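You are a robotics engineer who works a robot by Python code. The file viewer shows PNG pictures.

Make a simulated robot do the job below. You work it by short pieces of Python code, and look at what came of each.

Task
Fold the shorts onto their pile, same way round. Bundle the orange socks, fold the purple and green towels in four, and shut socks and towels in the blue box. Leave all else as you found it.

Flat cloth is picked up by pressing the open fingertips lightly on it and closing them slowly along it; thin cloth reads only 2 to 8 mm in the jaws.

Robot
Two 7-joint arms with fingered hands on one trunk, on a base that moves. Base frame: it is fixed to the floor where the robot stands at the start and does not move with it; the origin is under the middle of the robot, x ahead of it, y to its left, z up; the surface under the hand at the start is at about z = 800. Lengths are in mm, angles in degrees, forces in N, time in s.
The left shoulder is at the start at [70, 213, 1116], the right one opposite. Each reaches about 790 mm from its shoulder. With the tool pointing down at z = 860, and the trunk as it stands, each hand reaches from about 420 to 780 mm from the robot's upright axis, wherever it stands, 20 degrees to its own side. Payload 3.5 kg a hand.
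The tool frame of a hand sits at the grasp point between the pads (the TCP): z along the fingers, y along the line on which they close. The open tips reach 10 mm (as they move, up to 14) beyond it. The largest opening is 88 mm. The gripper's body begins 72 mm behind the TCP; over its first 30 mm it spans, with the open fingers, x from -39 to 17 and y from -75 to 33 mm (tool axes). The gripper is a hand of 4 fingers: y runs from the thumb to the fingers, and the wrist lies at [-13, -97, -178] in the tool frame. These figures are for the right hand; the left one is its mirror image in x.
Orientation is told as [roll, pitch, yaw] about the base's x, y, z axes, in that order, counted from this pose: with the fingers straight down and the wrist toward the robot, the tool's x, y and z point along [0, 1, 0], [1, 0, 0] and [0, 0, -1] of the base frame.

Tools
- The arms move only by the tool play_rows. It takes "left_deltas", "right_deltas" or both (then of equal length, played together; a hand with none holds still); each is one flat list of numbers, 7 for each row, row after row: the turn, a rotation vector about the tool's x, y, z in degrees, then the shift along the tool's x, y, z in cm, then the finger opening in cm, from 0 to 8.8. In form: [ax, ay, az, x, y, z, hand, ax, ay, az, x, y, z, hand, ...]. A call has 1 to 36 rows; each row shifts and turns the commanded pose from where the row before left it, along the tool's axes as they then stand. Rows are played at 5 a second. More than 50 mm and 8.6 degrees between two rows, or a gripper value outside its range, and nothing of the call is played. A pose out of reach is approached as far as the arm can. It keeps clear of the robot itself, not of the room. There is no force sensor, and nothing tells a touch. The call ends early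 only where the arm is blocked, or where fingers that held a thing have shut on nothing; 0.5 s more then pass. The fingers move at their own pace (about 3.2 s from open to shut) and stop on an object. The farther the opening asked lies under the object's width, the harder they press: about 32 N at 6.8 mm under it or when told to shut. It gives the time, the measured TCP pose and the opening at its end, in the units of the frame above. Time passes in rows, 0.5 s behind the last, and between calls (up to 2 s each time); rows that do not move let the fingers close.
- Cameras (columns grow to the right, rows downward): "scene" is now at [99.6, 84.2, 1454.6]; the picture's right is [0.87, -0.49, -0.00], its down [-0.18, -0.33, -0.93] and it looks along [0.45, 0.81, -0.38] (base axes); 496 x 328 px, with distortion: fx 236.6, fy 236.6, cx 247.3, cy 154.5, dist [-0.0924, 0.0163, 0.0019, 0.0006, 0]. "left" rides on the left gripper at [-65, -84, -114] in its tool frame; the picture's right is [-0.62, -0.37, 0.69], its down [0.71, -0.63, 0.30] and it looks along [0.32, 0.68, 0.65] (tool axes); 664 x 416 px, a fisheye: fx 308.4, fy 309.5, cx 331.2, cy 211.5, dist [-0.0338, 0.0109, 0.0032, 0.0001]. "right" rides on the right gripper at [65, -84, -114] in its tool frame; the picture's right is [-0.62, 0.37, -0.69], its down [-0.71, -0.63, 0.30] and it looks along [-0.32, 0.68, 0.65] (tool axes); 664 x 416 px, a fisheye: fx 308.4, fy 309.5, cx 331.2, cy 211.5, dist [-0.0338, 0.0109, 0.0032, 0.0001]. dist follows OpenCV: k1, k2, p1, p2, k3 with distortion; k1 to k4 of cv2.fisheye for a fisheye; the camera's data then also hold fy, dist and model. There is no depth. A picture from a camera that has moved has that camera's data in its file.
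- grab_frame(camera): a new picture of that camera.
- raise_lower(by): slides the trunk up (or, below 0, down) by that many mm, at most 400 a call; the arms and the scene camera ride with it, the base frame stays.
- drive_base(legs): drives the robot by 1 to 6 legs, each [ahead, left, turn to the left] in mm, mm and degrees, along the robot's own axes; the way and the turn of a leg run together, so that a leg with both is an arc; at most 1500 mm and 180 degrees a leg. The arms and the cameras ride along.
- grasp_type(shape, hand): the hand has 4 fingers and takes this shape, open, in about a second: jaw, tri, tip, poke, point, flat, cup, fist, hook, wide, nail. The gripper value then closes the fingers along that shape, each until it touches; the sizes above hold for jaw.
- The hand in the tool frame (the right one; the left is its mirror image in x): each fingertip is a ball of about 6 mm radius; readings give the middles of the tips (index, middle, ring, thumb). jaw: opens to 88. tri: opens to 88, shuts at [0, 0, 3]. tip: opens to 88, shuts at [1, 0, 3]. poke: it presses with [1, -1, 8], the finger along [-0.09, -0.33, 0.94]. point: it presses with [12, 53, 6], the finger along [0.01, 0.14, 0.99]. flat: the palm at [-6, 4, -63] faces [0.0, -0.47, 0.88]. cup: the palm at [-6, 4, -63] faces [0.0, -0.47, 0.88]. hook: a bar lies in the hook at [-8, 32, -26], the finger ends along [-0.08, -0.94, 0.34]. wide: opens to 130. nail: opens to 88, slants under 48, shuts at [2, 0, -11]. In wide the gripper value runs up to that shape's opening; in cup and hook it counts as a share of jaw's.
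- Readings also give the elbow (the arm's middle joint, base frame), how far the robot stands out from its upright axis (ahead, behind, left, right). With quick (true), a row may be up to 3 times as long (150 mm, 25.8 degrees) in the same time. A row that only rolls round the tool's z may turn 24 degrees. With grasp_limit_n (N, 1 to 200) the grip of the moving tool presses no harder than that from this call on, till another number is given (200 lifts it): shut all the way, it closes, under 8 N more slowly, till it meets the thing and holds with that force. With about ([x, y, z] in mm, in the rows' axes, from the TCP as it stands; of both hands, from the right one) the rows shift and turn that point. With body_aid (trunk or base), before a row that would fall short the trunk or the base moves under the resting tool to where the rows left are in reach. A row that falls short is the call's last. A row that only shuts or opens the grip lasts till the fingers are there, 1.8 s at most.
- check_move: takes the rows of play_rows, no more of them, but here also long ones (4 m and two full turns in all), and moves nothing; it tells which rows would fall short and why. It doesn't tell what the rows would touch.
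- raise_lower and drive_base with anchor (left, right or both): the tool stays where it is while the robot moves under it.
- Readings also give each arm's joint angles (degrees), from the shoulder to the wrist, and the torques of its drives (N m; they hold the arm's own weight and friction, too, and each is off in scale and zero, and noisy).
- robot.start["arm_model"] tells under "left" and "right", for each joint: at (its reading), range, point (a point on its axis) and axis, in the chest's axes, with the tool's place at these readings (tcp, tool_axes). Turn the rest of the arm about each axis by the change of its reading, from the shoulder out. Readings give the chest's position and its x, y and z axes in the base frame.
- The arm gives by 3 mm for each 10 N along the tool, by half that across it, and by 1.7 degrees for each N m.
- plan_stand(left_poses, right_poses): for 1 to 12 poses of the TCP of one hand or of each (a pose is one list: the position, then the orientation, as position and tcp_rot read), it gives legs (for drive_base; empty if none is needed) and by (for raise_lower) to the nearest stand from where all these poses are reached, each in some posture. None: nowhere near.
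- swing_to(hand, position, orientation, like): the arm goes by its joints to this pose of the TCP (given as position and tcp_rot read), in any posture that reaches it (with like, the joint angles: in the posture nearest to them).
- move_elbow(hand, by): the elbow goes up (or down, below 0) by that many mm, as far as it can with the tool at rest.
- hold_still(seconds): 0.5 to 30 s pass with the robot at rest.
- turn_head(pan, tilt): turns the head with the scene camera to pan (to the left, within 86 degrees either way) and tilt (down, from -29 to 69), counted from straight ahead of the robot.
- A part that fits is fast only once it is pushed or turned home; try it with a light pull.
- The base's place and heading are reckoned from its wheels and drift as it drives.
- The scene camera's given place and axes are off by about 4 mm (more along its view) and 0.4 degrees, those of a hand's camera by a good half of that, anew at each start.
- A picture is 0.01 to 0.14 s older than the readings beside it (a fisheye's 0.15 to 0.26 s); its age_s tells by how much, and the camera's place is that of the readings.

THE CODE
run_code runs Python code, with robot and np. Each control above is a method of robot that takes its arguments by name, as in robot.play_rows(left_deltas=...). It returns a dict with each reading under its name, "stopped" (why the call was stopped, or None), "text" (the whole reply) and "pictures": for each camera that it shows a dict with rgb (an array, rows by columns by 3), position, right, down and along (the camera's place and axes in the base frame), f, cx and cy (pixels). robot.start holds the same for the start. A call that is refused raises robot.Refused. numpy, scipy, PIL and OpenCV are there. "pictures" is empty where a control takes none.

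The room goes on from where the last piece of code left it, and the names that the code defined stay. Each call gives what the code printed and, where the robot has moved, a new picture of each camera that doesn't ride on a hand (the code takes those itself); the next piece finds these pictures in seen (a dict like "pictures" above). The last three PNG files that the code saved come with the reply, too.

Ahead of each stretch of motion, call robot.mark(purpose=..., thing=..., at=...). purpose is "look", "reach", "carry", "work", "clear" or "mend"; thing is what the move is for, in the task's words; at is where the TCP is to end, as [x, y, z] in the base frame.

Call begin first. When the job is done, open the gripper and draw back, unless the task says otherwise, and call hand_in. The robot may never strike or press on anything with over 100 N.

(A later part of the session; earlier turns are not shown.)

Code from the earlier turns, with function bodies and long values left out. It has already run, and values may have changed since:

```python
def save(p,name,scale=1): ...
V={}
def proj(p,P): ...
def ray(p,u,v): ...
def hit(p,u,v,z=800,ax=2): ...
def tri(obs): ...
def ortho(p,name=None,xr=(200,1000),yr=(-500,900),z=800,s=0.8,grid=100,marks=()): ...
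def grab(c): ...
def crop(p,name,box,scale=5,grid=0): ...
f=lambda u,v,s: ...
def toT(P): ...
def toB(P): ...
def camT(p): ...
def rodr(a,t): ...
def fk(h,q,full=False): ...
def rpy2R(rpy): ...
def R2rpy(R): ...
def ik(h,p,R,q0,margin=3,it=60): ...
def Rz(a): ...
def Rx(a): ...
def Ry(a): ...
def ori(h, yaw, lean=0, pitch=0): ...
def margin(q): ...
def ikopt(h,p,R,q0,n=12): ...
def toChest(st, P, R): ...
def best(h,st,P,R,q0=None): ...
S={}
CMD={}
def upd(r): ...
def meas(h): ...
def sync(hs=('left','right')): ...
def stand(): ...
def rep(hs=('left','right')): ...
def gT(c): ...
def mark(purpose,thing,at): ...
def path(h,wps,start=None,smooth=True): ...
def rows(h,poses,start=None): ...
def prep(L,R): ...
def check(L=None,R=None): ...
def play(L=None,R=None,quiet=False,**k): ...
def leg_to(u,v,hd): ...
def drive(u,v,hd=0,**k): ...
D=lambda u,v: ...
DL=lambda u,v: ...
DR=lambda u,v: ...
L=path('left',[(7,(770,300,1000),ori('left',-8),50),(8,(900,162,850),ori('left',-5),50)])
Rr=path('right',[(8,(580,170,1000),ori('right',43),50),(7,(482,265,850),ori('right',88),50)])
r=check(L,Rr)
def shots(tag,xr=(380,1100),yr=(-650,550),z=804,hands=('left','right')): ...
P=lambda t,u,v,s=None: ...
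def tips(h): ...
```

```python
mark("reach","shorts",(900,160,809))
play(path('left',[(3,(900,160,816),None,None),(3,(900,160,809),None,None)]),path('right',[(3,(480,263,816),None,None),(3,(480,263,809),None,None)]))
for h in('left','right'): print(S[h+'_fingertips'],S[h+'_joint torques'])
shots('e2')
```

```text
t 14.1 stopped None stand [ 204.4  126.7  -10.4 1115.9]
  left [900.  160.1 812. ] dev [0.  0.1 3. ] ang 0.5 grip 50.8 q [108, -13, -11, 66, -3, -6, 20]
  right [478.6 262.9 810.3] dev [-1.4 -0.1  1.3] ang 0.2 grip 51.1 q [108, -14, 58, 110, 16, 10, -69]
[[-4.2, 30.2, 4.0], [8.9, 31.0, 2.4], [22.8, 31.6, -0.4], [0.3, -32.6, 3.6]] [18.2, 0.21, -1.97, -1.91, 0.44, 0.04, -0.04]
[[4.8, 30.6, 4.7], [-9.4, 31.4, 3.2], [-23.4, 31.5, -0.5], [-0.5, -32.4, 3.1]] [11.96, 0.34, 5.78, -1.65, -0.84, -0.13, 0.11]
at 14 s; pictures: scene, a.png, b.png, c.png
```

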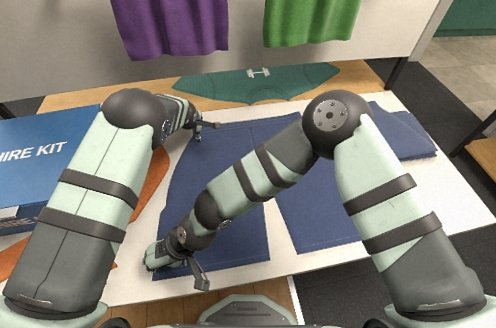

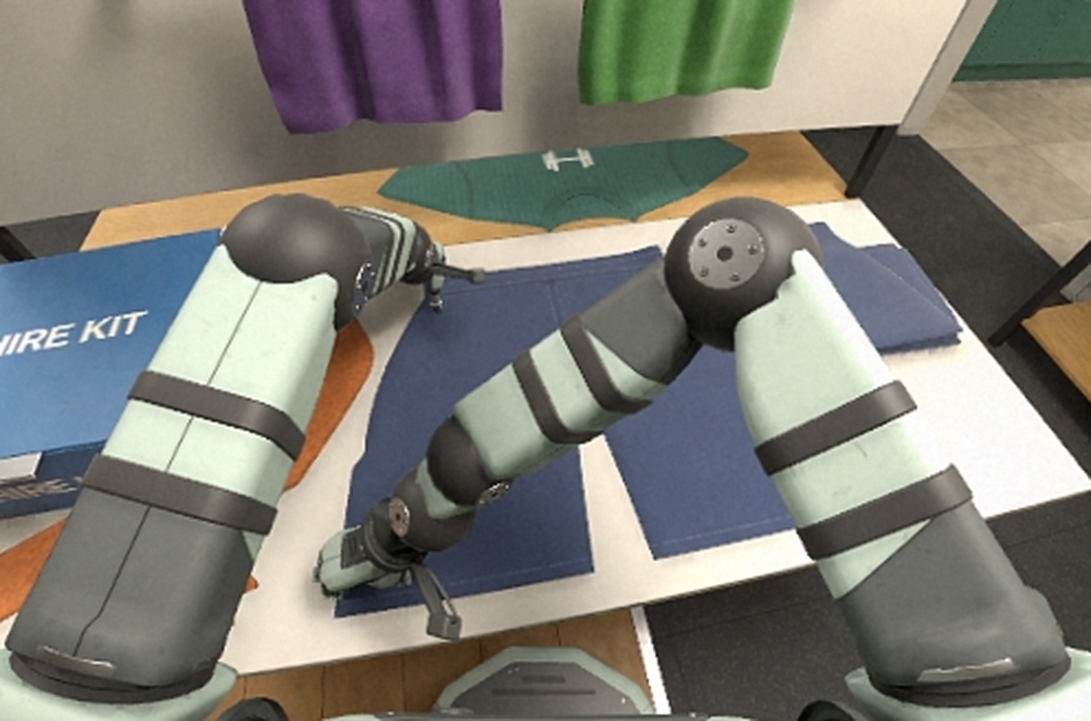

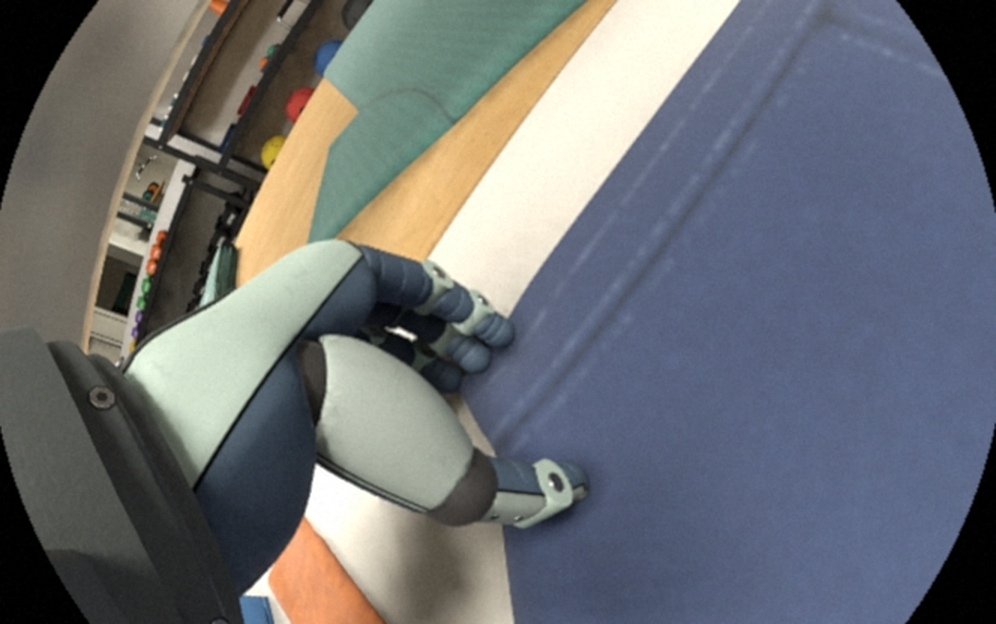

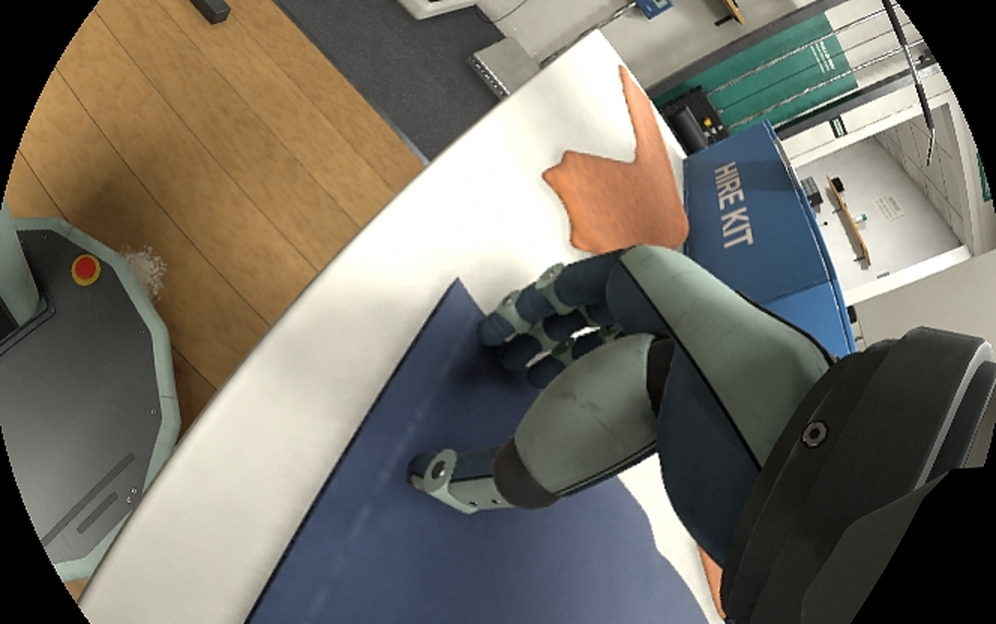

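```python
mark("work","shorts",(900,160,809))
def closing(h,g0=None,n=10,hold=3):
    p,R,g=CMD[h]; g0=g if g0 is None else g0
    return [(p,R,max(0,g0*(1-(i+1)/n))) for i in range(n)]+[(p,R,0.)]*hold
play(closing('left'),closing('right'))
for h in('left','right'): print(S[h+'_fingertips'],S[h+'_joint torques'])
shots('e3')
```

```text
!! time: 19.8
left_position: [754.9, 516.2, 812.1]
left_tcp_rot: [0.1, -0.2, 19.1]
left_grip_width: 0.0
left_shape: jaw
left_fingertips: [[-6.4, 1.5, 2.6], [8.8, -1.9, 2.6], [22.8, -1.3, 0.1], [0.4, 6.6, -0.3]]
left_joint angles: [108.5, -13.1, -11.3, 65.4, -3.4, -7.0, 20.4]
left_joint torques: [20.18, 0.05, -1.48, -2.26, 0.08, 0.35, 0.01]
left_elbow: [437.9, 429.2, 1181.1]
right_position: [328.4, 436.2, 810.0]
right_tcp_rot: [0.0, -0.1, 112.3]
right_grip_width: 0.0
right_shape: jaw
right_fingertips: [[6.4, 1.9, 2.2], [-10.6, -1.1, 1.8], [-23.0, -1.4, 1.4], [-1.3, 7.8, -1.0]]
right_joint angles: 
t 19.8 stopped stopped in row 10 (right hand): the held thing left the tool; the commanded pose is now the measured one stand [ 204.4  126.7  -10.4 1115.8]
  left [900.4 159.8 812.1] dev [ 0.4 -0.2  3.1] ang 0.3 grip 0.0 q [108, -13, -11, 65, -3, -7, 20]
  right [478.8 262.4 810. ] dev [-1.2 -0.6  1. ] ang 0.1 grip 0.0 q [108, -14, 58, 110, 16, 10, -69]
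Traceback (most recent call last):
  File "code18", line 6, in <module>
    play(closing('left'),closing('right'))
    ~~~~^^^^^^^^^^^^^^^^^^^^^^^^^^^^^^^^^^
  File "code10", line 62, in play
    print('!!',r['text'][:600]); rep(); sync(list(D)); raise RuntimeError('stopped')
                                                       ^^^^^^^^^^^^^^^^^^^^^^^^^^^^^
RuntimeError: stopped
at 20 s; pictures: scene
```

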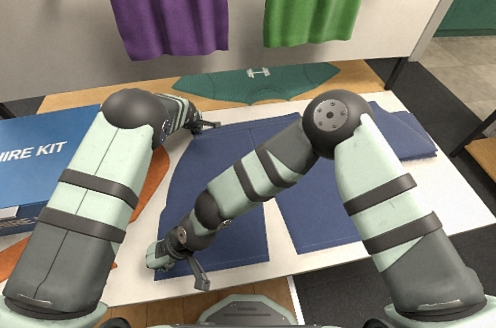

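```python
V['e3l']=gT('left');V['e3r']=gT('right')
crop(V['e3l'],'a.png',(220,130,480,390),4); crop(V['e3r'],'b.png',(200,130,460,390),4)
print(S['text'])
```

```text
time: 19.8
left_position: [754.9, 516.2, 812.1]
left_tcp_rot: [0.1, -0.2, 19.1]
left_grip_width: 0.0
left_shape: jaw
left_fingertips: [[-6.4, 1.5, 2.6], [8.8, -1.9, 2.6], [22.8, -1.3, 0.1], [0.4, 6.6, -0.3]]
left_joint angles: [108.5, -13.1, -11.3, 65.4, -3.4, -7.0, 20.4]
left_joint torques: [20.18, 0.05, -1.48, -2.26, 0.08, 0.35, 0.01]
left_elbow: [437.9, 429.2, 1181.1]
right_position: [328.4, 436.2, 810.0]
right_tcp_rot: [0.0, -0.1, 112.3]
right_grip_width: 0.0
right_shape: jaw
right_fingertips: [[6.4, 1.9, 2.2], [-10.6, -1.1, 1.8], [-23.0, -1.4, 1.4], [-1.3, 7.8, -1.0]]
right_joint angles: [107.7, -14.4, 58.0, 109.8, 16.1, 9.5, -68.9]
right_joint torques: [12.17, 0.69, 5.7, -1.14, -0.74, -0.05, 0.06]
right_elbow: [491.0, 166.9, 1186.0]
left joints allow a turn about the tool's z of: [60.0, -40.0]
right joints allow a turn about the tool's z of: [30.0, -40.0]
trunk travel left (down, up): [-679.0, 161.0]
robot x, y, heading: [134.1, 199.6, 13.9]
stands out: [710.0, 260.0, 280.0, 280.0]
chest position: [135.6, 199.2, 1115.8]
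chest axes: [[0.9706, 0.2407, -0.0034], [-0.2407, 0.9706, -0.0007], [0.0031, 0.0015, 1.0]]
head pan, tilt: [-0.1, 52.0]
stopped in row 10 (right hand): the held thing left the tool; the commanded pose is now the measured one
at 23 s; pictures: a.png, b.png
```

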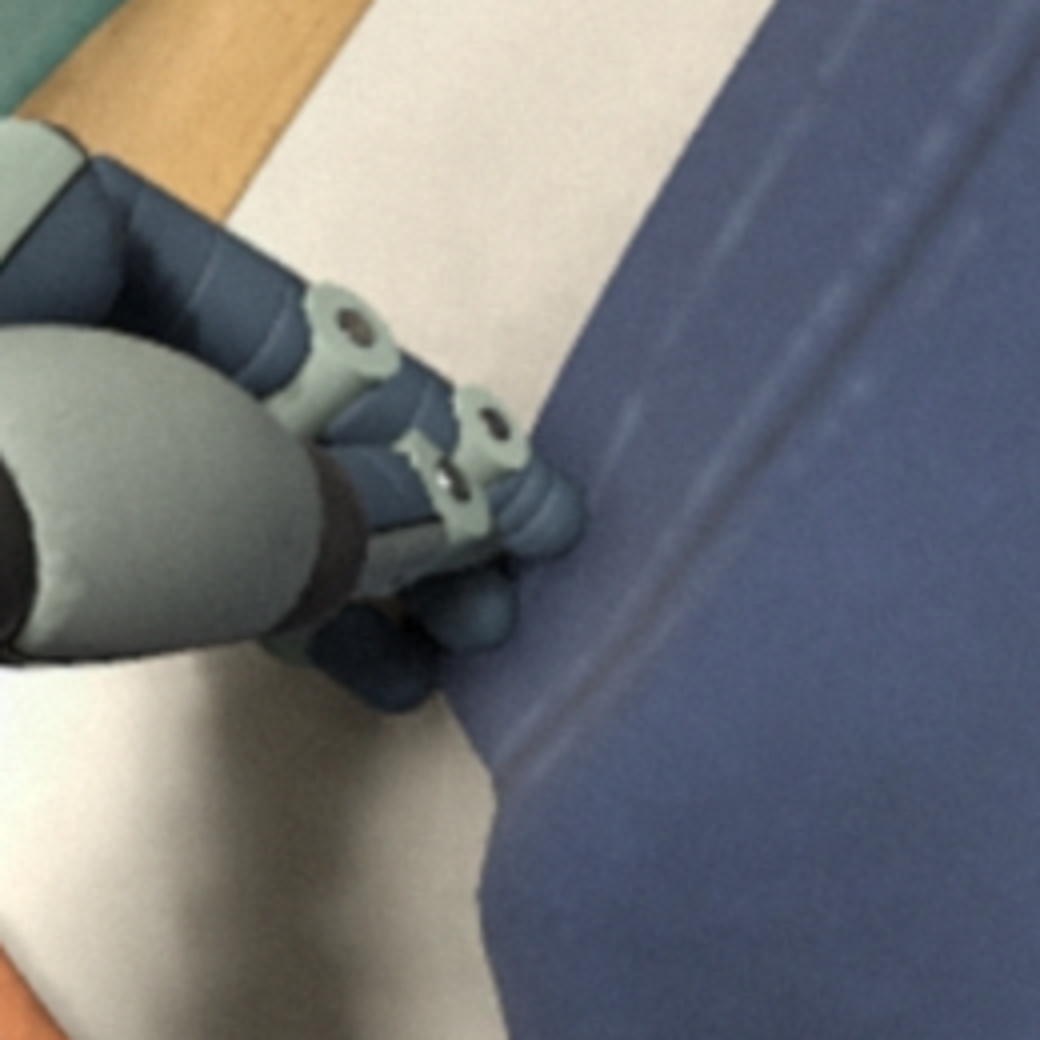

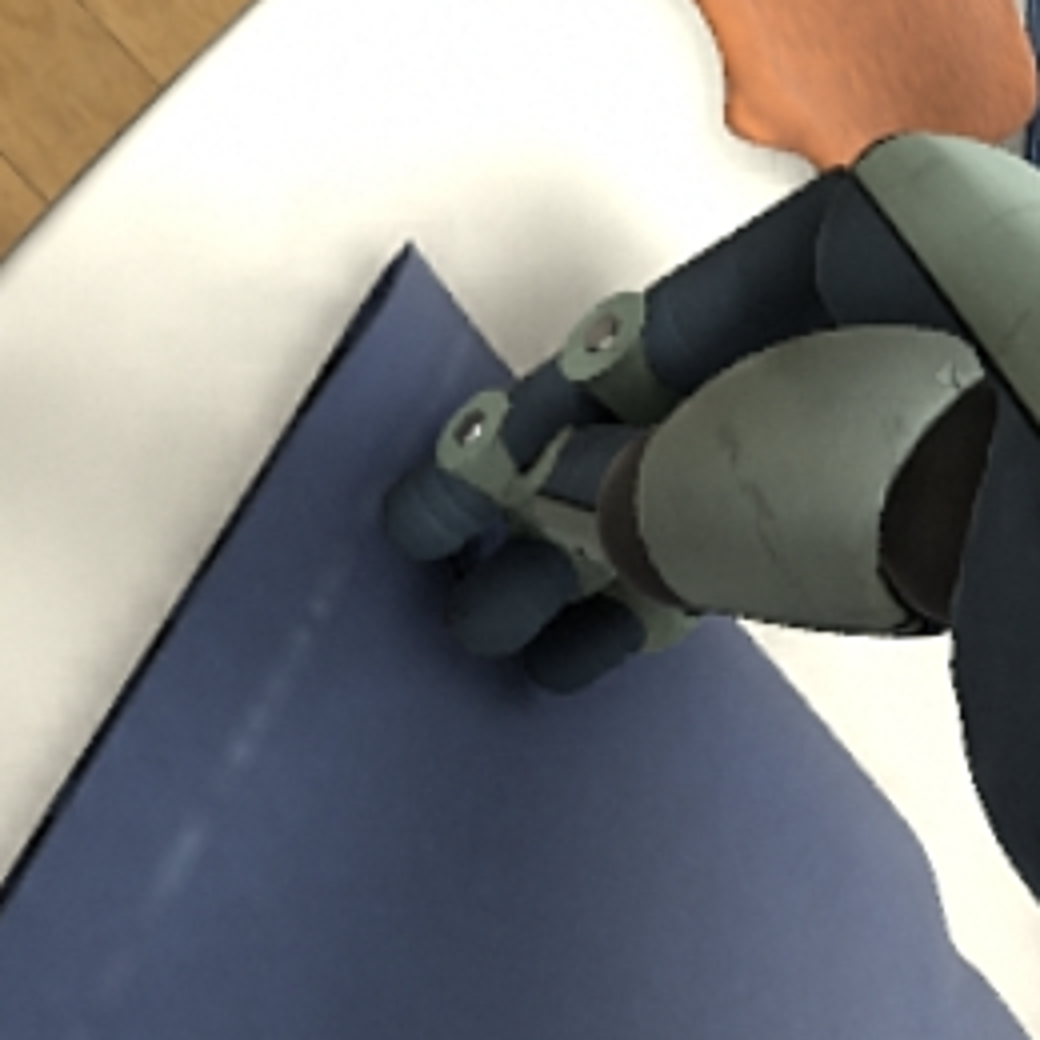

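```python
CMD['left'][2]=0;CMD['right'][2]=0
mark("mend","shorts",(878,160,807))
play(path('left',[(2,(897,160,830),ori('left',-5),0),(2,(890,160,832),None,80),(12,(878,160,830),None,80)]),path('right',[(2,(480,261,830),ori('right',88),0),(2,(480,256,832),None,80),(12,(480,246,830),None,80)]))
for h in('left','right'): print(S[h+'_fingertips'],S[h+'_joint torques'])
V['e4l']=gT('left');V['e4r']=gT('right')
ortho(V['e4l'],'a.png',xr=(780,1030),yr=(0,300),z=804,s=3,grid=50,marks=tips('left'))
ortho(V['e4r'],'b.png',xr=(400,650),yr=(150,450),z=804,s=3,grid=50,marks=tips('right'))
```

```text
t 26.6 stopped None stand [ 204.4  126.7  -10.4 1115.4]
  left [877.9 160.6 829.8] dev [-0.1  0.6 -0.2] ang 0.4 grip 80.6 q [115, -13, -7, 76, -1, -4, 18]
  right [479.9 245.4 830.2] dev [-0.1 -0.6  0.2] ang 0.1 grip 80.3 q [111, -11, 59, 114, 16, 8, -68]
[[-4.4, 46.0, 3.6], [10.0, 46.3, 4.5], [22.9, 46.0, 0.1], [1.2, -47.5, 1.9]] [20.45, 0.32, -1.65, -2.68, 0.33, 0.54, 0.01]
[[4.9, 45.7, 3.2], [-10.1, 46.3, 3.3], [-23.0, 46.7, -0.5], [0.2, -47.4, 1.4]] [12.33, 1.28, 5.95, -1.37, -0.85, 0.0, 0.08]
at 27 s; pictures: scene, a.png, b.png
```

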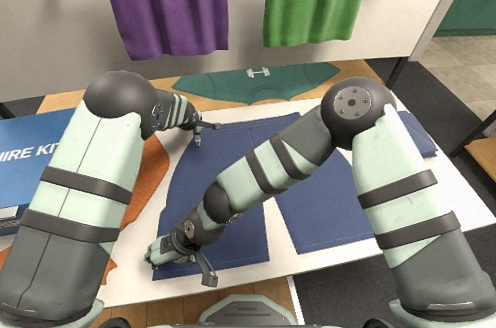

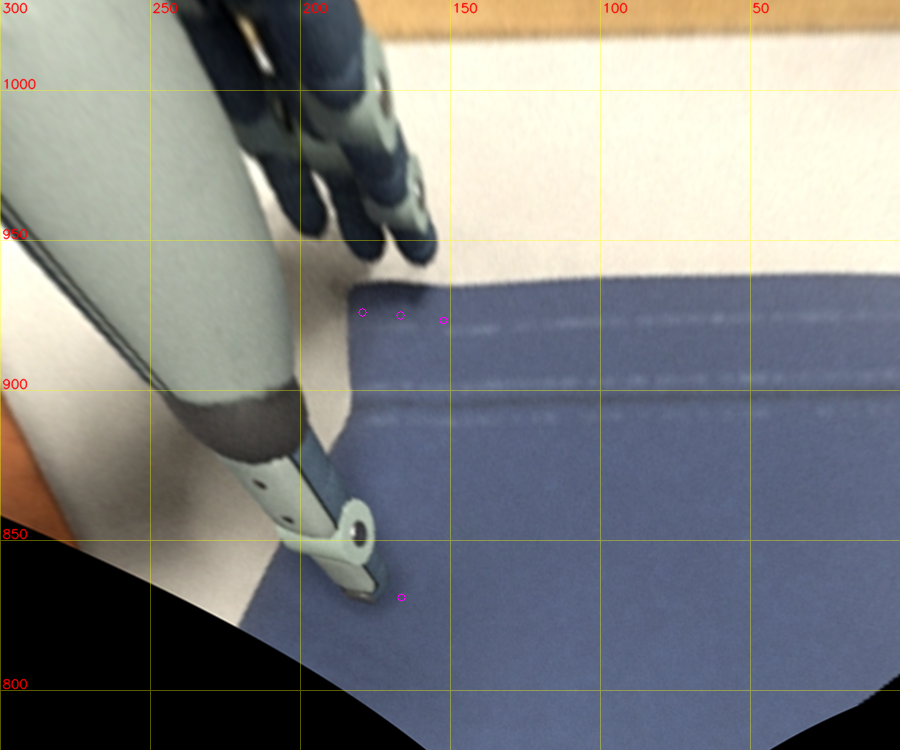

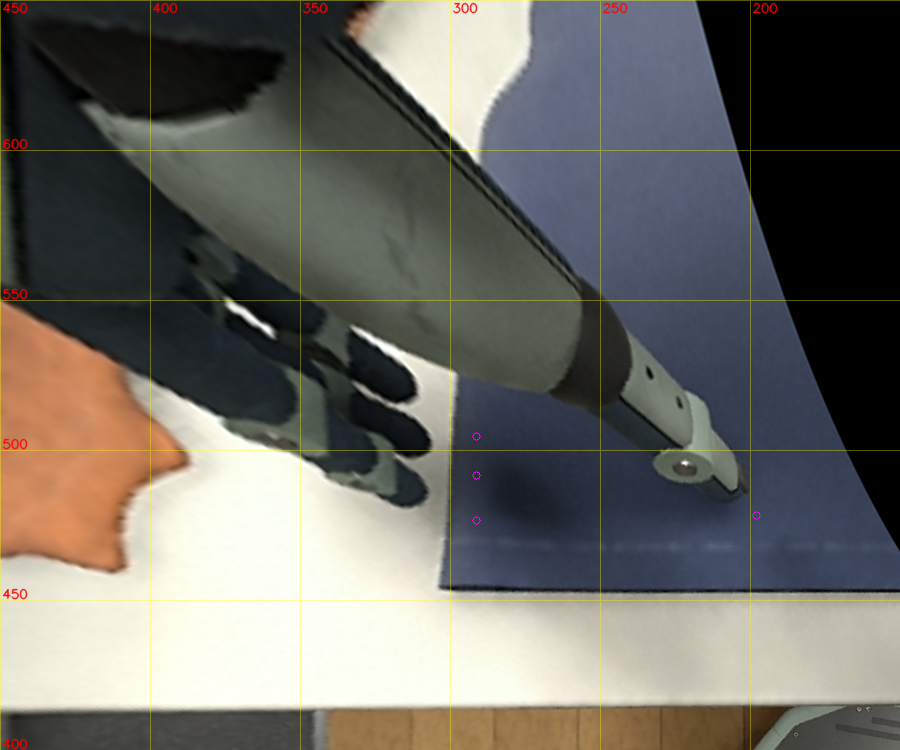

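```python
mark("reach","shorts",(878,160,806))
play(path('left',[(3,(878,160,812),ori('left',-5,0,1.5),None),(3,(878,160,806),None,None)]),path('right',[(3,(480,246,812),ori('right',88,0,1.5),None),(3,(480,246,805),None,None)]))
for h in('left','right'): print(S[h+'_fingertips'],S[h+'_joint torques'])
mark("work","shorts",(878,160,806))
def grip(h,gs): 
    p,R,g=CMD[h]; return [(p,R,float(x)) for x in gs]
play(grip('left',[70,60,50,40,30]),grip('right',[70,60,50,40,30]))
for h in('left','right'): print(S[h+'_fingertips'],S[h+'_joint torques'])
def near(tag):
    V[tag+'l']=gT('left');V[tag+'r']=gT('right')
    crop(V[tag+'l'],'a.png',(200,110,520,410),3); crop(V[tag+'r'],'b.png',(144,110,464,410),3)
near('e5')
```

```text
t 28.3 stopped None stand [ 204.4  126.7  -10.4 1115.4]
  left [879.  160.2 810.8] dev [1.  0.2 4.8] ang 0.6 grip 81.9 q [112, -13, -7, 74, 0, 0, 18]
  right [479.3 246.6 809.1] dev [-0.7  0.6  4.1] ang 0.3 grip 81.4 q [108, -11, 56, 113, 14, 11, -71]
[[-4.4, 46.0, 3.6], [9.6, 45.9, 2.9], [22.9, 46.0, 0.1], [-0.6, -46.6, 2.7]] [14.08, 0.96, -0.73, -1.25, -0.1, -0.6, -0.05]
[[4.9, 45.7, 3.2], [-10.1, 46.3, 3.3], [-23.0, 46.7, -0.5], [0.2, -47.4, 1.4]] [10.9, -0.52, 2.81, -0.9, 0.5, -0.32, 0.02]
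t 34.2 stopped None stand [ 204.4  126.7  -10.4 1115.2]
  left [878.7 160.2 809.2] dev [0.7 0.2 3.2] ang 0.5 grip 20.9 q [112, -13, -7, 74, 0, 0, 18]
  right [480.1 246.3 808.1] dev [0.1 0.3 3.1] ang 0.2 grip 17.5 q [107, -11, 56, 113, 13, 11, -72]
[[-4.7, 8.9, 1.6], [9.2, 14.1, 1.6], [22.7, 14.1, -0.5], [-1.0, -5.2, -1.7]] [16.6, 0.16, -0.99, -1.55, 0.25, -0.02, 0.0]
[[5.4, 12.2, 2.6], [-9.0, 12.9, 2.3], [-23.1, 12.7, -0.4], [1.1, -4.6, -1.4]] [10.9, -0.19, 4.22, -0.31, 0.0, -0.31, 0.04]
at 35 s; pictures: scene, a.png, b.png
```

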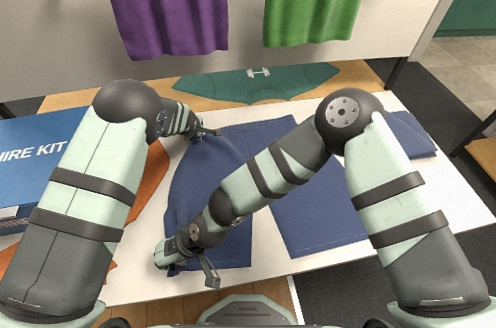

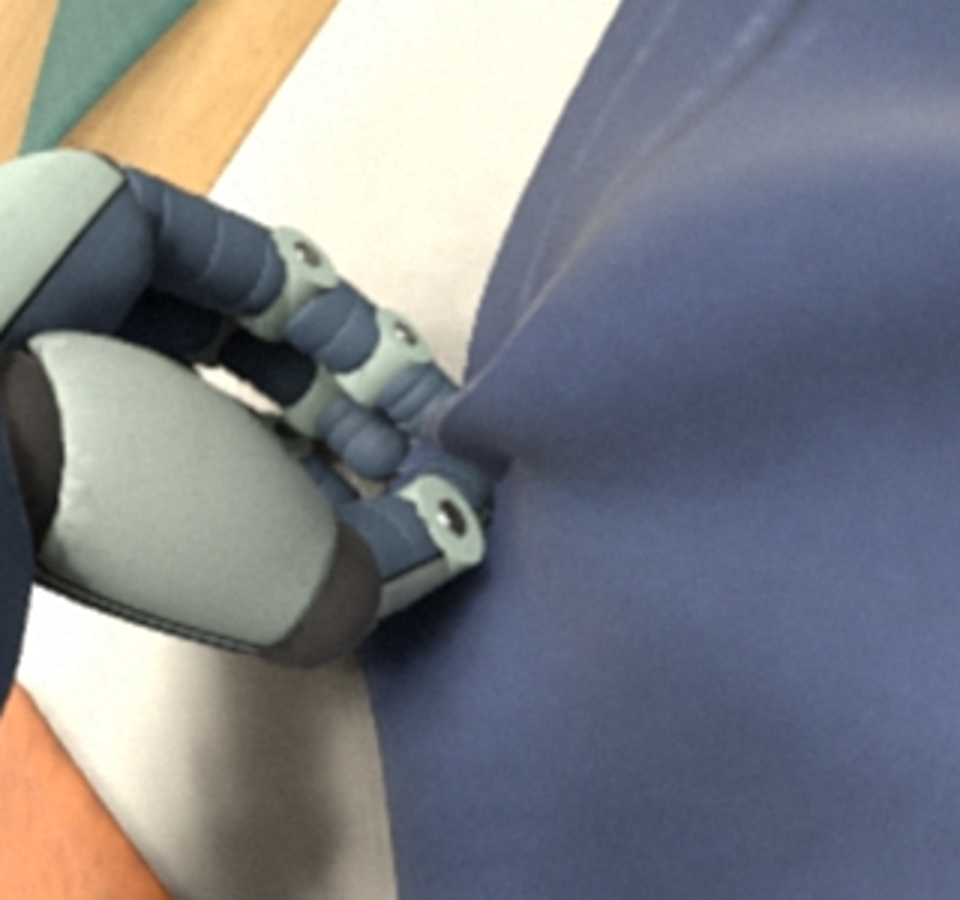

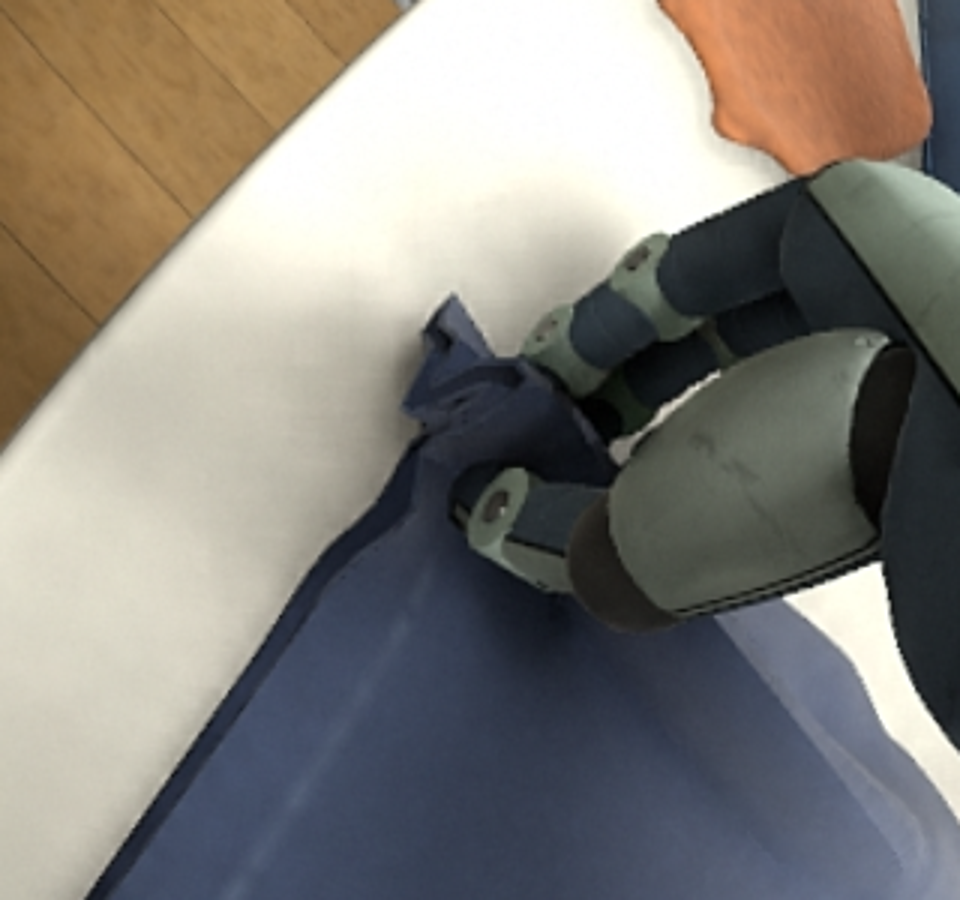

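```python
try:
    play(grip('left',[0,0]),grip('right',[0,0]),grasp_limit_n=15)
except RuntimeError: pass
for h in('left','right'): print(S[h+'_fingertips'],S[h+'_joint torques'])
near('e6')
```

```text
t 36.2 stopped None stand [ 204.4  126.7  -10.4 1115.2]
  left [879.  160.4 811. ] dev [1.  0.4 5. ] ang 0.7 grip 8.6 q [112, -13, -7, 75, 0, 0, 18]
  right [479.3 246.2 808.3] dev [-0.7  0.2  3.3] ang 0.2 grip 11.7 q [107, -11, 56, 113, 13, 11, -72]
[[-5.3, 7.2, 3.2], [9.2, 9.3, 2.0], [23.3, 5.8, 0.9], [-1.3, -6.6, 0.0]] [14.96, 0.38, -0.45, -1.07, -0.22, -0.42, -0.01]
[[5.1, 9.6, 1.8], [-9.1, 10.1, 2.4], [-23.5, 8.2, 1.2], [1.4, -6.3, -0.7]] [10.49, -0.09, 3.47, -0.55, -0.08, -0.32, 0.03]
at 36 s; pictures: scene, a.png, b.png
```

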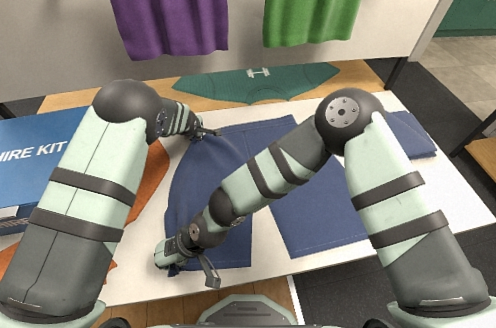

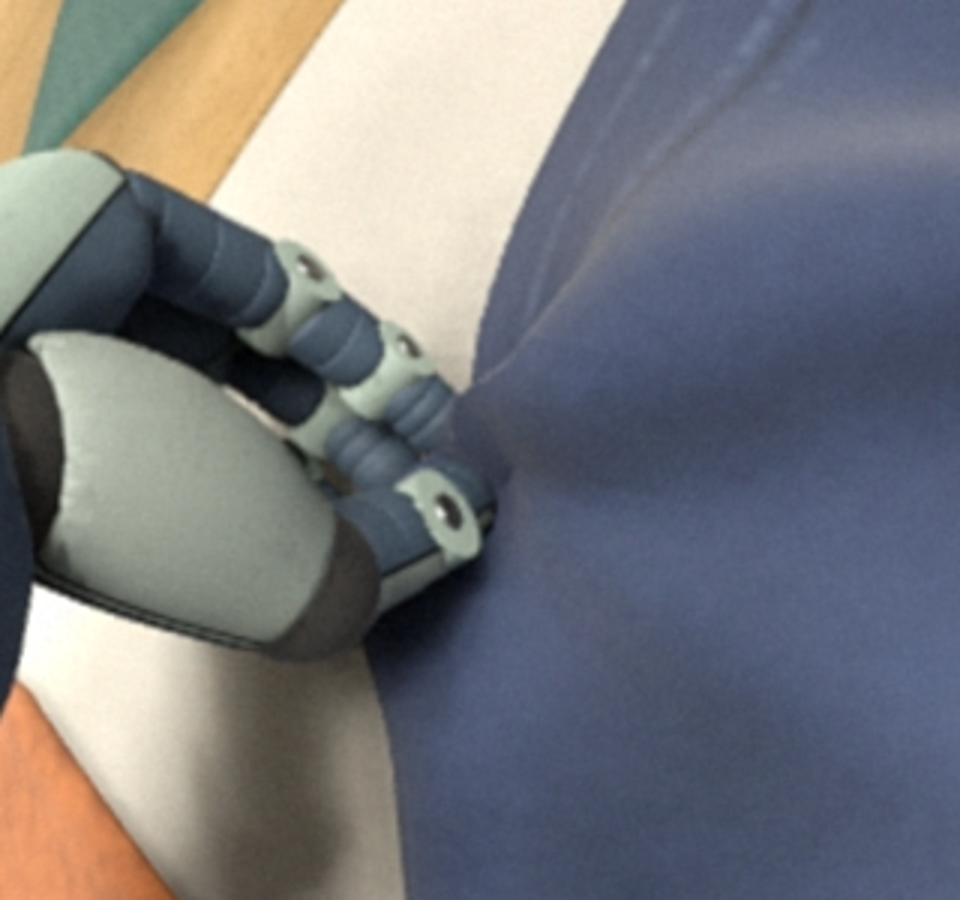

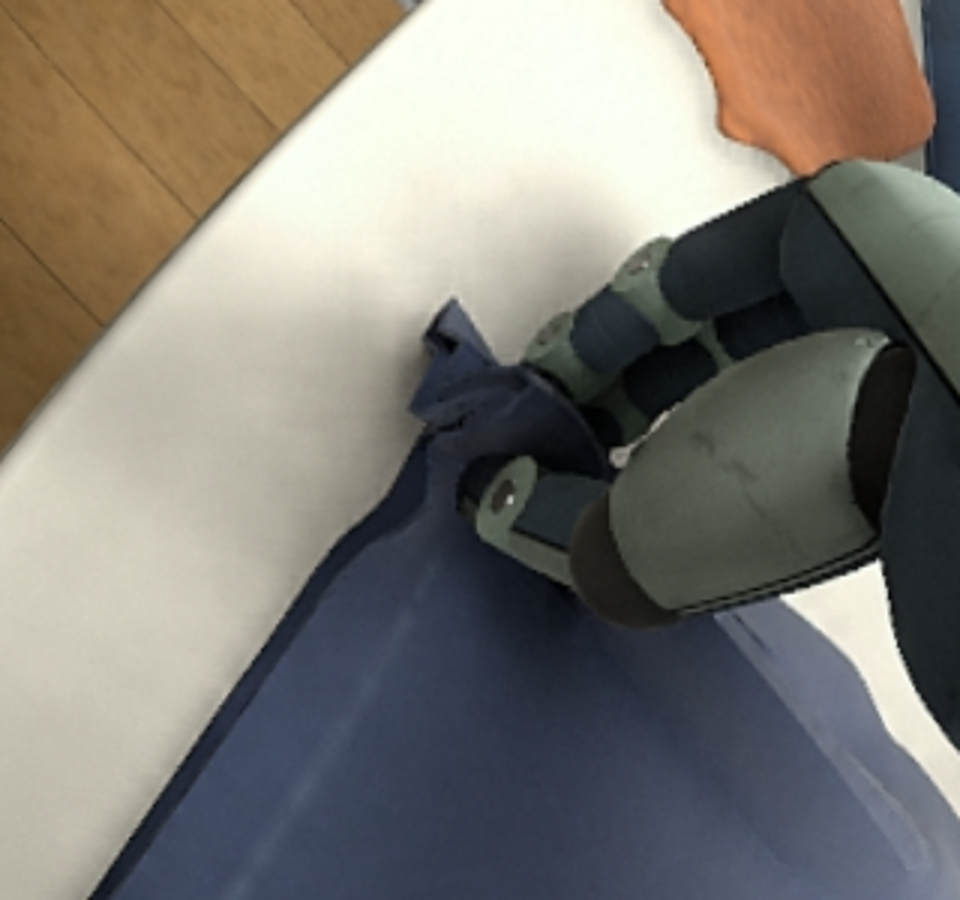

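```python
qL=S['left_joint angles'];qR=S['right_joint angles']
for st in [(204,-73,-10,1116),(210,-90,-10,1116),(215,-110,-10,1116)]:
    print(st)
    for h,Pp,o in [('left',(880,-178,825),(-5,0,0)),('left',(880,-178,825),(-15,20,10)),('left',(880,-178,825),(-20,30,20)),('right',(485,-217,825),(88,0,30)),('right',(485,-217,825),(80,0,40))]:
        m,q=best(h,st,Pp,ori(h,*o)); print('  ',h,Pp,o,round(m),q.round())
mark("work","shorts",(880,108,915))
play(path('left',[(4,(879,156,845),None,0),(5,(880,108,915),ori('left',-8,5,5),0)]),path('right',[(4,(481,222,850),None,0),(5,(485,130,945),ori('right',88,0,10),0)]))
shots('f')
```

```text
(204, -73, -10, 1116)
   left (880, -178, 825) (-5, 0, 0) 9 [ 90. -14.  51.  26.  49.  -4. -31.]
   left (880, -178, 825) (-15, 20, 10) 14 [ 81.  -9.  87.  35.  48.  45. -72.]
   left (880, -178, 825) (-20, 30, 20) 18 [ 78.  -5.  82.  48.  37.  60. -77.]
   right (485, -217, 825) (88, 0, 30) 21 [ 109.   50.   19.  123.  -18.  -29. -123.]
   right (485, -217, 825) (80, 0, 40) 22 [ 100.   56.   21.  122.  -27.  -30. -125.]
(210, -90, -10, 1116)
   left (880, -178, 825) (-5, 0, 0) 22 [ 82.  -1.  96.  36.  55.  32. -60.]
   left (880, -178, 825) (-15, 20, 10) 20 [ 81.  -3.  87.  45.  51.  47. -67.]
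   left (880, -178, 825) (-20, 30, 20) 20 [ 82.  -3.  76.  53.  45.  58. -64.]
   right (485, -217, 825) (88, 0, 30) 19 [ 109.   45.   17.  125.  -23.  -25. -122.]
   right (485, -217, 825) (80, 0, 40) 20 [  99.   53.   19.  124.  -31.  -26. -126.]
(215, -110, -10, 1116)
   left (880, -178, 825) (-5, 0, 0) 24 [ 92.   1.  68.  48.  53.  14. -36.]
   left (880, -178, 825) (-15, 20, 10) 25 [ 81.   2.  88.  53.  54.  50. -65.]
   left (880, -178, 825) (-20, 30, 20) 22 [ 85.  -1.  70.  59.  51.  56. -54.]
   right (485, -217, 825) (88, 0, 30) 17 [ 108.   41.   17.  127.  -26.  -20. -122.]
   right (485, -217, 825) (80, 0, 40) 18 [  97.   50.   20.  126.  -32.  -22. -127.]
t 39.3 stopped None stand [ 204.4  126.7  -10.4 1116.2]
  left [879.8 107.9 913.5] dev [-0.2 -0.1 -1.5] ang 0.2 grip 0.7 q [125, -14, 7, 76, 14, -8, 10]
  right [485.  129.5 944.8] dev [-0.  -0.5 -0.2] ang 0.0 grip 9.4 q [125, 25, 59, 136, 11, -3, -77]
at 40 s; pictures: scene, a.png, b.png, c.png
```

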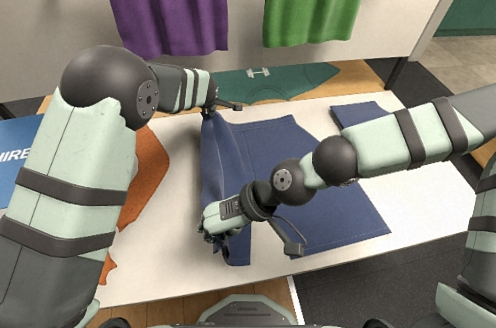

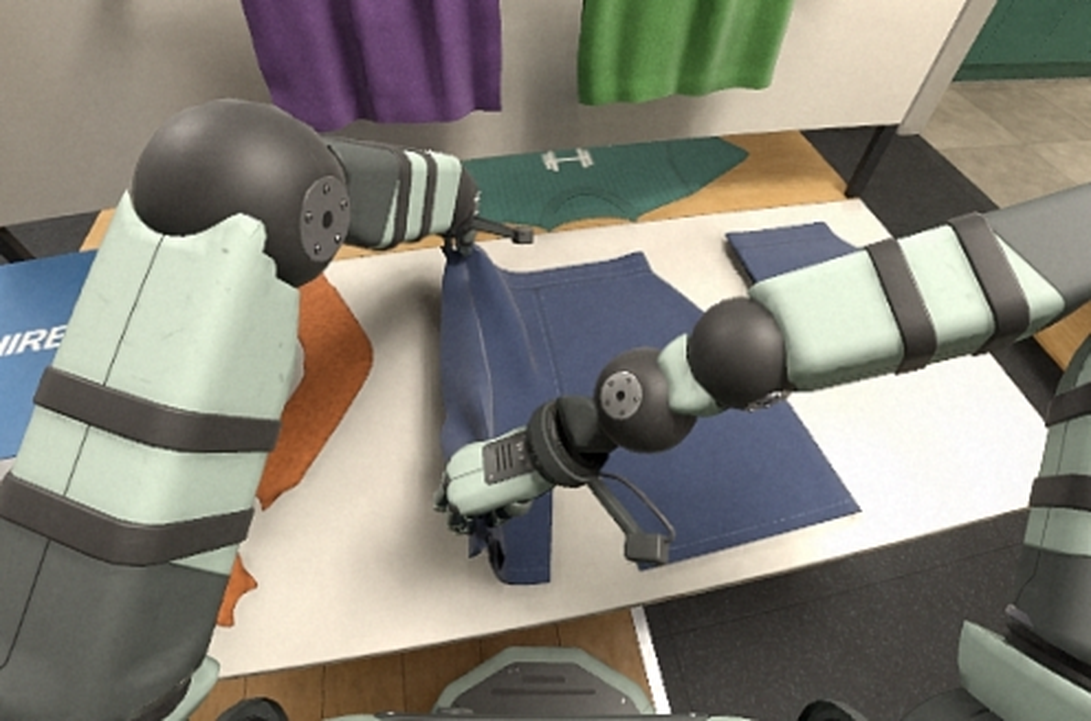

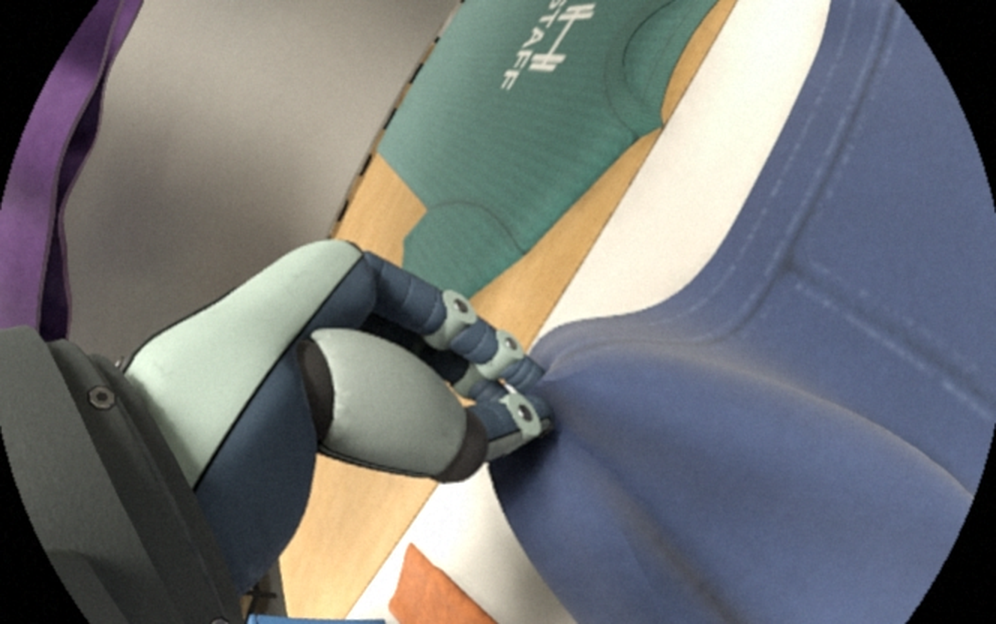

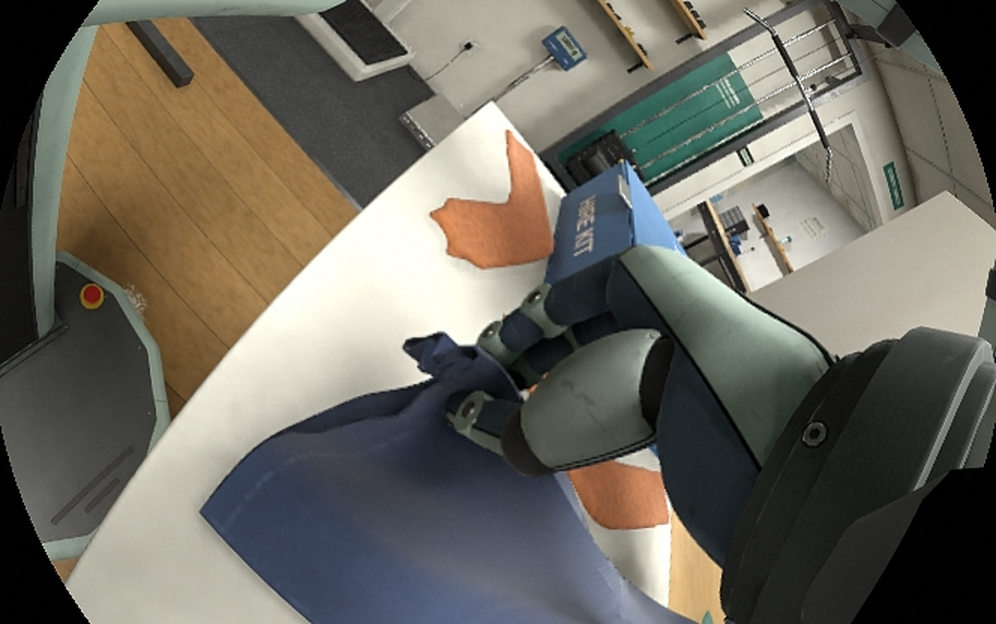

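```python
def H(t,u,v,z=804,s=None): 
    p,a,b=P(t,u,v,s); return hit(p,a,b,z)
print('waistR',H('f',643,252,808),'hemR',H('f',861,510),'hemRin',H('f',640,570),'hemLin',H('f',550,581),'seam',H('fl',793,268,806))
print('before: waistR',H('d',659,246,808),'hemR',H('d',876,507),'hemRin',H('d',655,558))
mark("work","shorts",(885,-92,915))
drive(208,-75,-10)
shots('g')
```

```text
waistR [ 945.8 -181.2  808. ] hemR [ 466.6 -314.2  804. ] hemRin [455.2 -29.1 804. ] hemLin [462.5  71.5 804. ] seam [881.5   7.  806. ]
before: waistR [ 955.8 -211.6  808. ] hemR [ 465.7 -333.9  804. ] hemRin [464.2 -47.7 804. ]
t 41.7 stopped None stand [ 203.6  -75.4   -9.9 1116.2]
  left [884.3 -89.3 913.9] dev [-0.2 -0.1 -1.5] ang 0.0 grip 0.7 q [125, -14, 7, 76, 14, -8, 10]
  right [489.4 -71.9 944.6] dev [-0.  -0.5 -0.2] ang 0.0 grip 9.4 q [125, 25, 59, 136, 11, -3, -77]
at 42 s; pictures: scene, a.png, b.png, c.png
```

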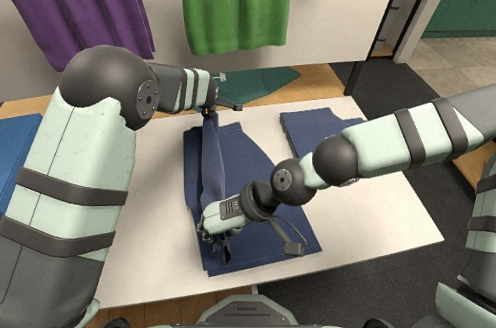

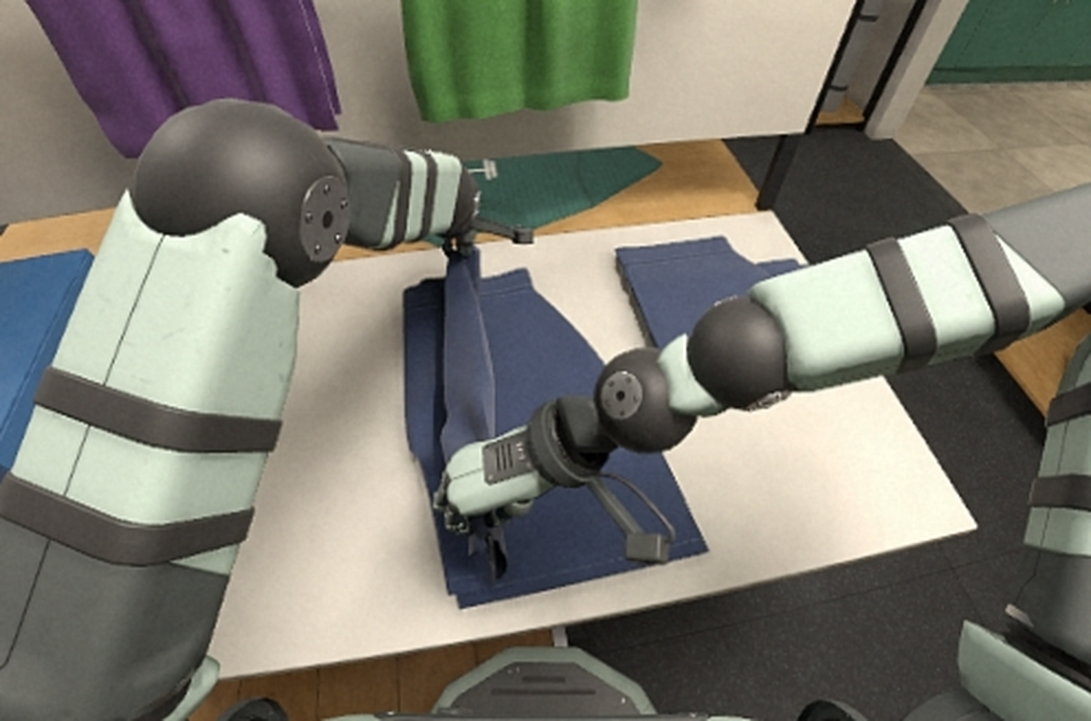

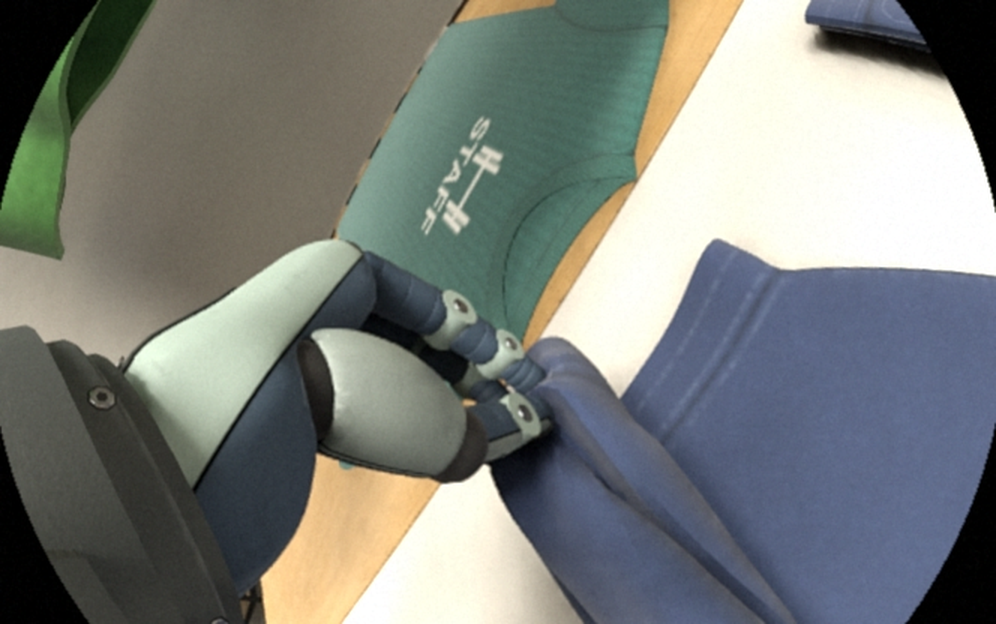

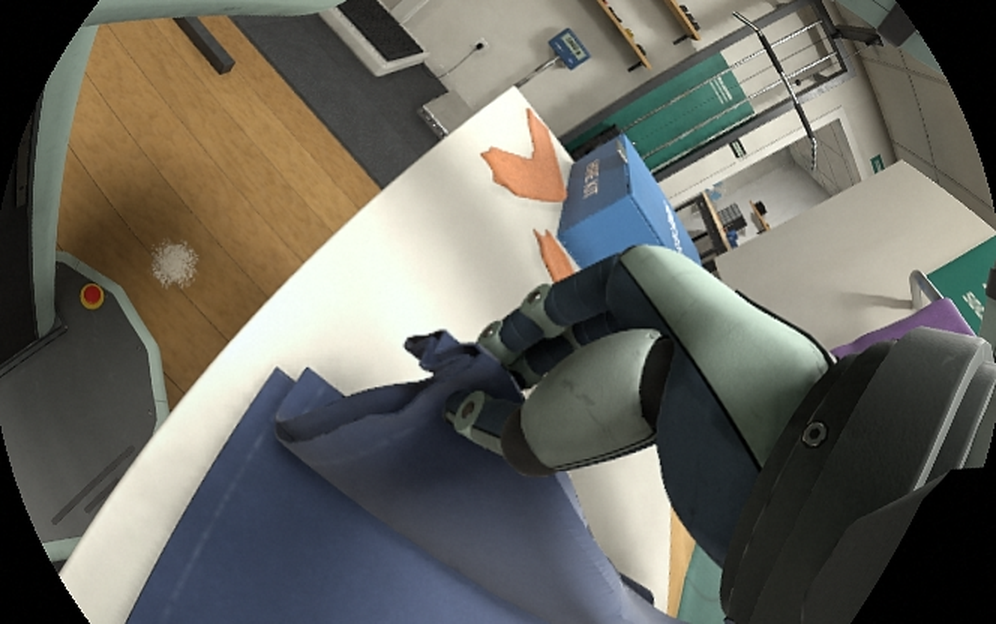

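```python
print('waistR',H('gl',718,238,806),H('g',527,267,808),'hemR',H('g',708,550),'hemRin',H('g',458,607),H('gr',277,367),H('gr',307,367,810))
L=path('left',[(4,(882,-135,880),ori('left',-15,10,8),0),(5,(878,-162,832),ori('left',-20,18,12),0)])
Rr=path('right',[(4,(484,-160,905),ori('right',88,0,22),0),(5,(478,-215,836),ori('right',86,0,36),0)])
check(L,Rr)
```

```text
waistR [ 936.8 -182.3  806. ] [ 950.5 -177.2  808. ] hemR [ 467.9 -311.7  804. ] hemRin [457.5 -26.2 804. ] [447.4 -24.6 804. ] [461.1 -13.4 810. ]
left n 9 max step 19 mm 2.3 deg
right n 9 max step 32 mm 3.0 deg
every row is in reach
left fingertips at the last pose, as now bent (base frame): [[874.0, 210.0, 826.0], [872.0, 224.0, 832.0], [862.0, 236.0, 837.0], [861.0, 213.0, 827.0]]
right fingertips at the last pose, as now bent (base frame): [[516.0, 9.0, 840.0], [529.0, 13.0, 840.0], [544.0, 15.0, 840.0], [524.0, -3.0, 832.0]]
at 42 s; pictures: scene
```

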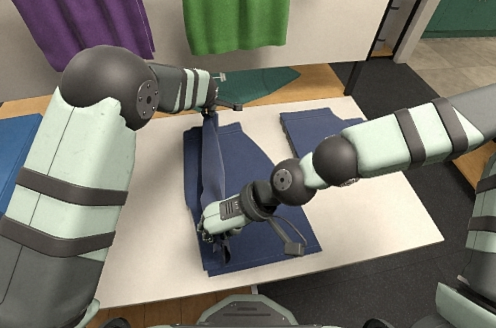

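```python
mark("work","shorts",(878,-162,832))
play(L,Rr); shots('h')
```

```text
t 44.2 stopped None stand [ 203.6  -75.4   -9.8 1116. ]
  left [ 877.7 -162.6  830.6] dev [-0.3 -0.6 -1.4] ang 0.3 grip 0.7 q [105, -16, 27, 62, 38, 12, -15]
  right [ 478.2 -215.4  835.8] dev [ 0.2 -0.4 -0.2] ang 0.4 grip 9.4 q [100, 63, 34, 126, -6, -31, -129]
at 44 s; pictures: scene, a.png, b.png, c.png
```

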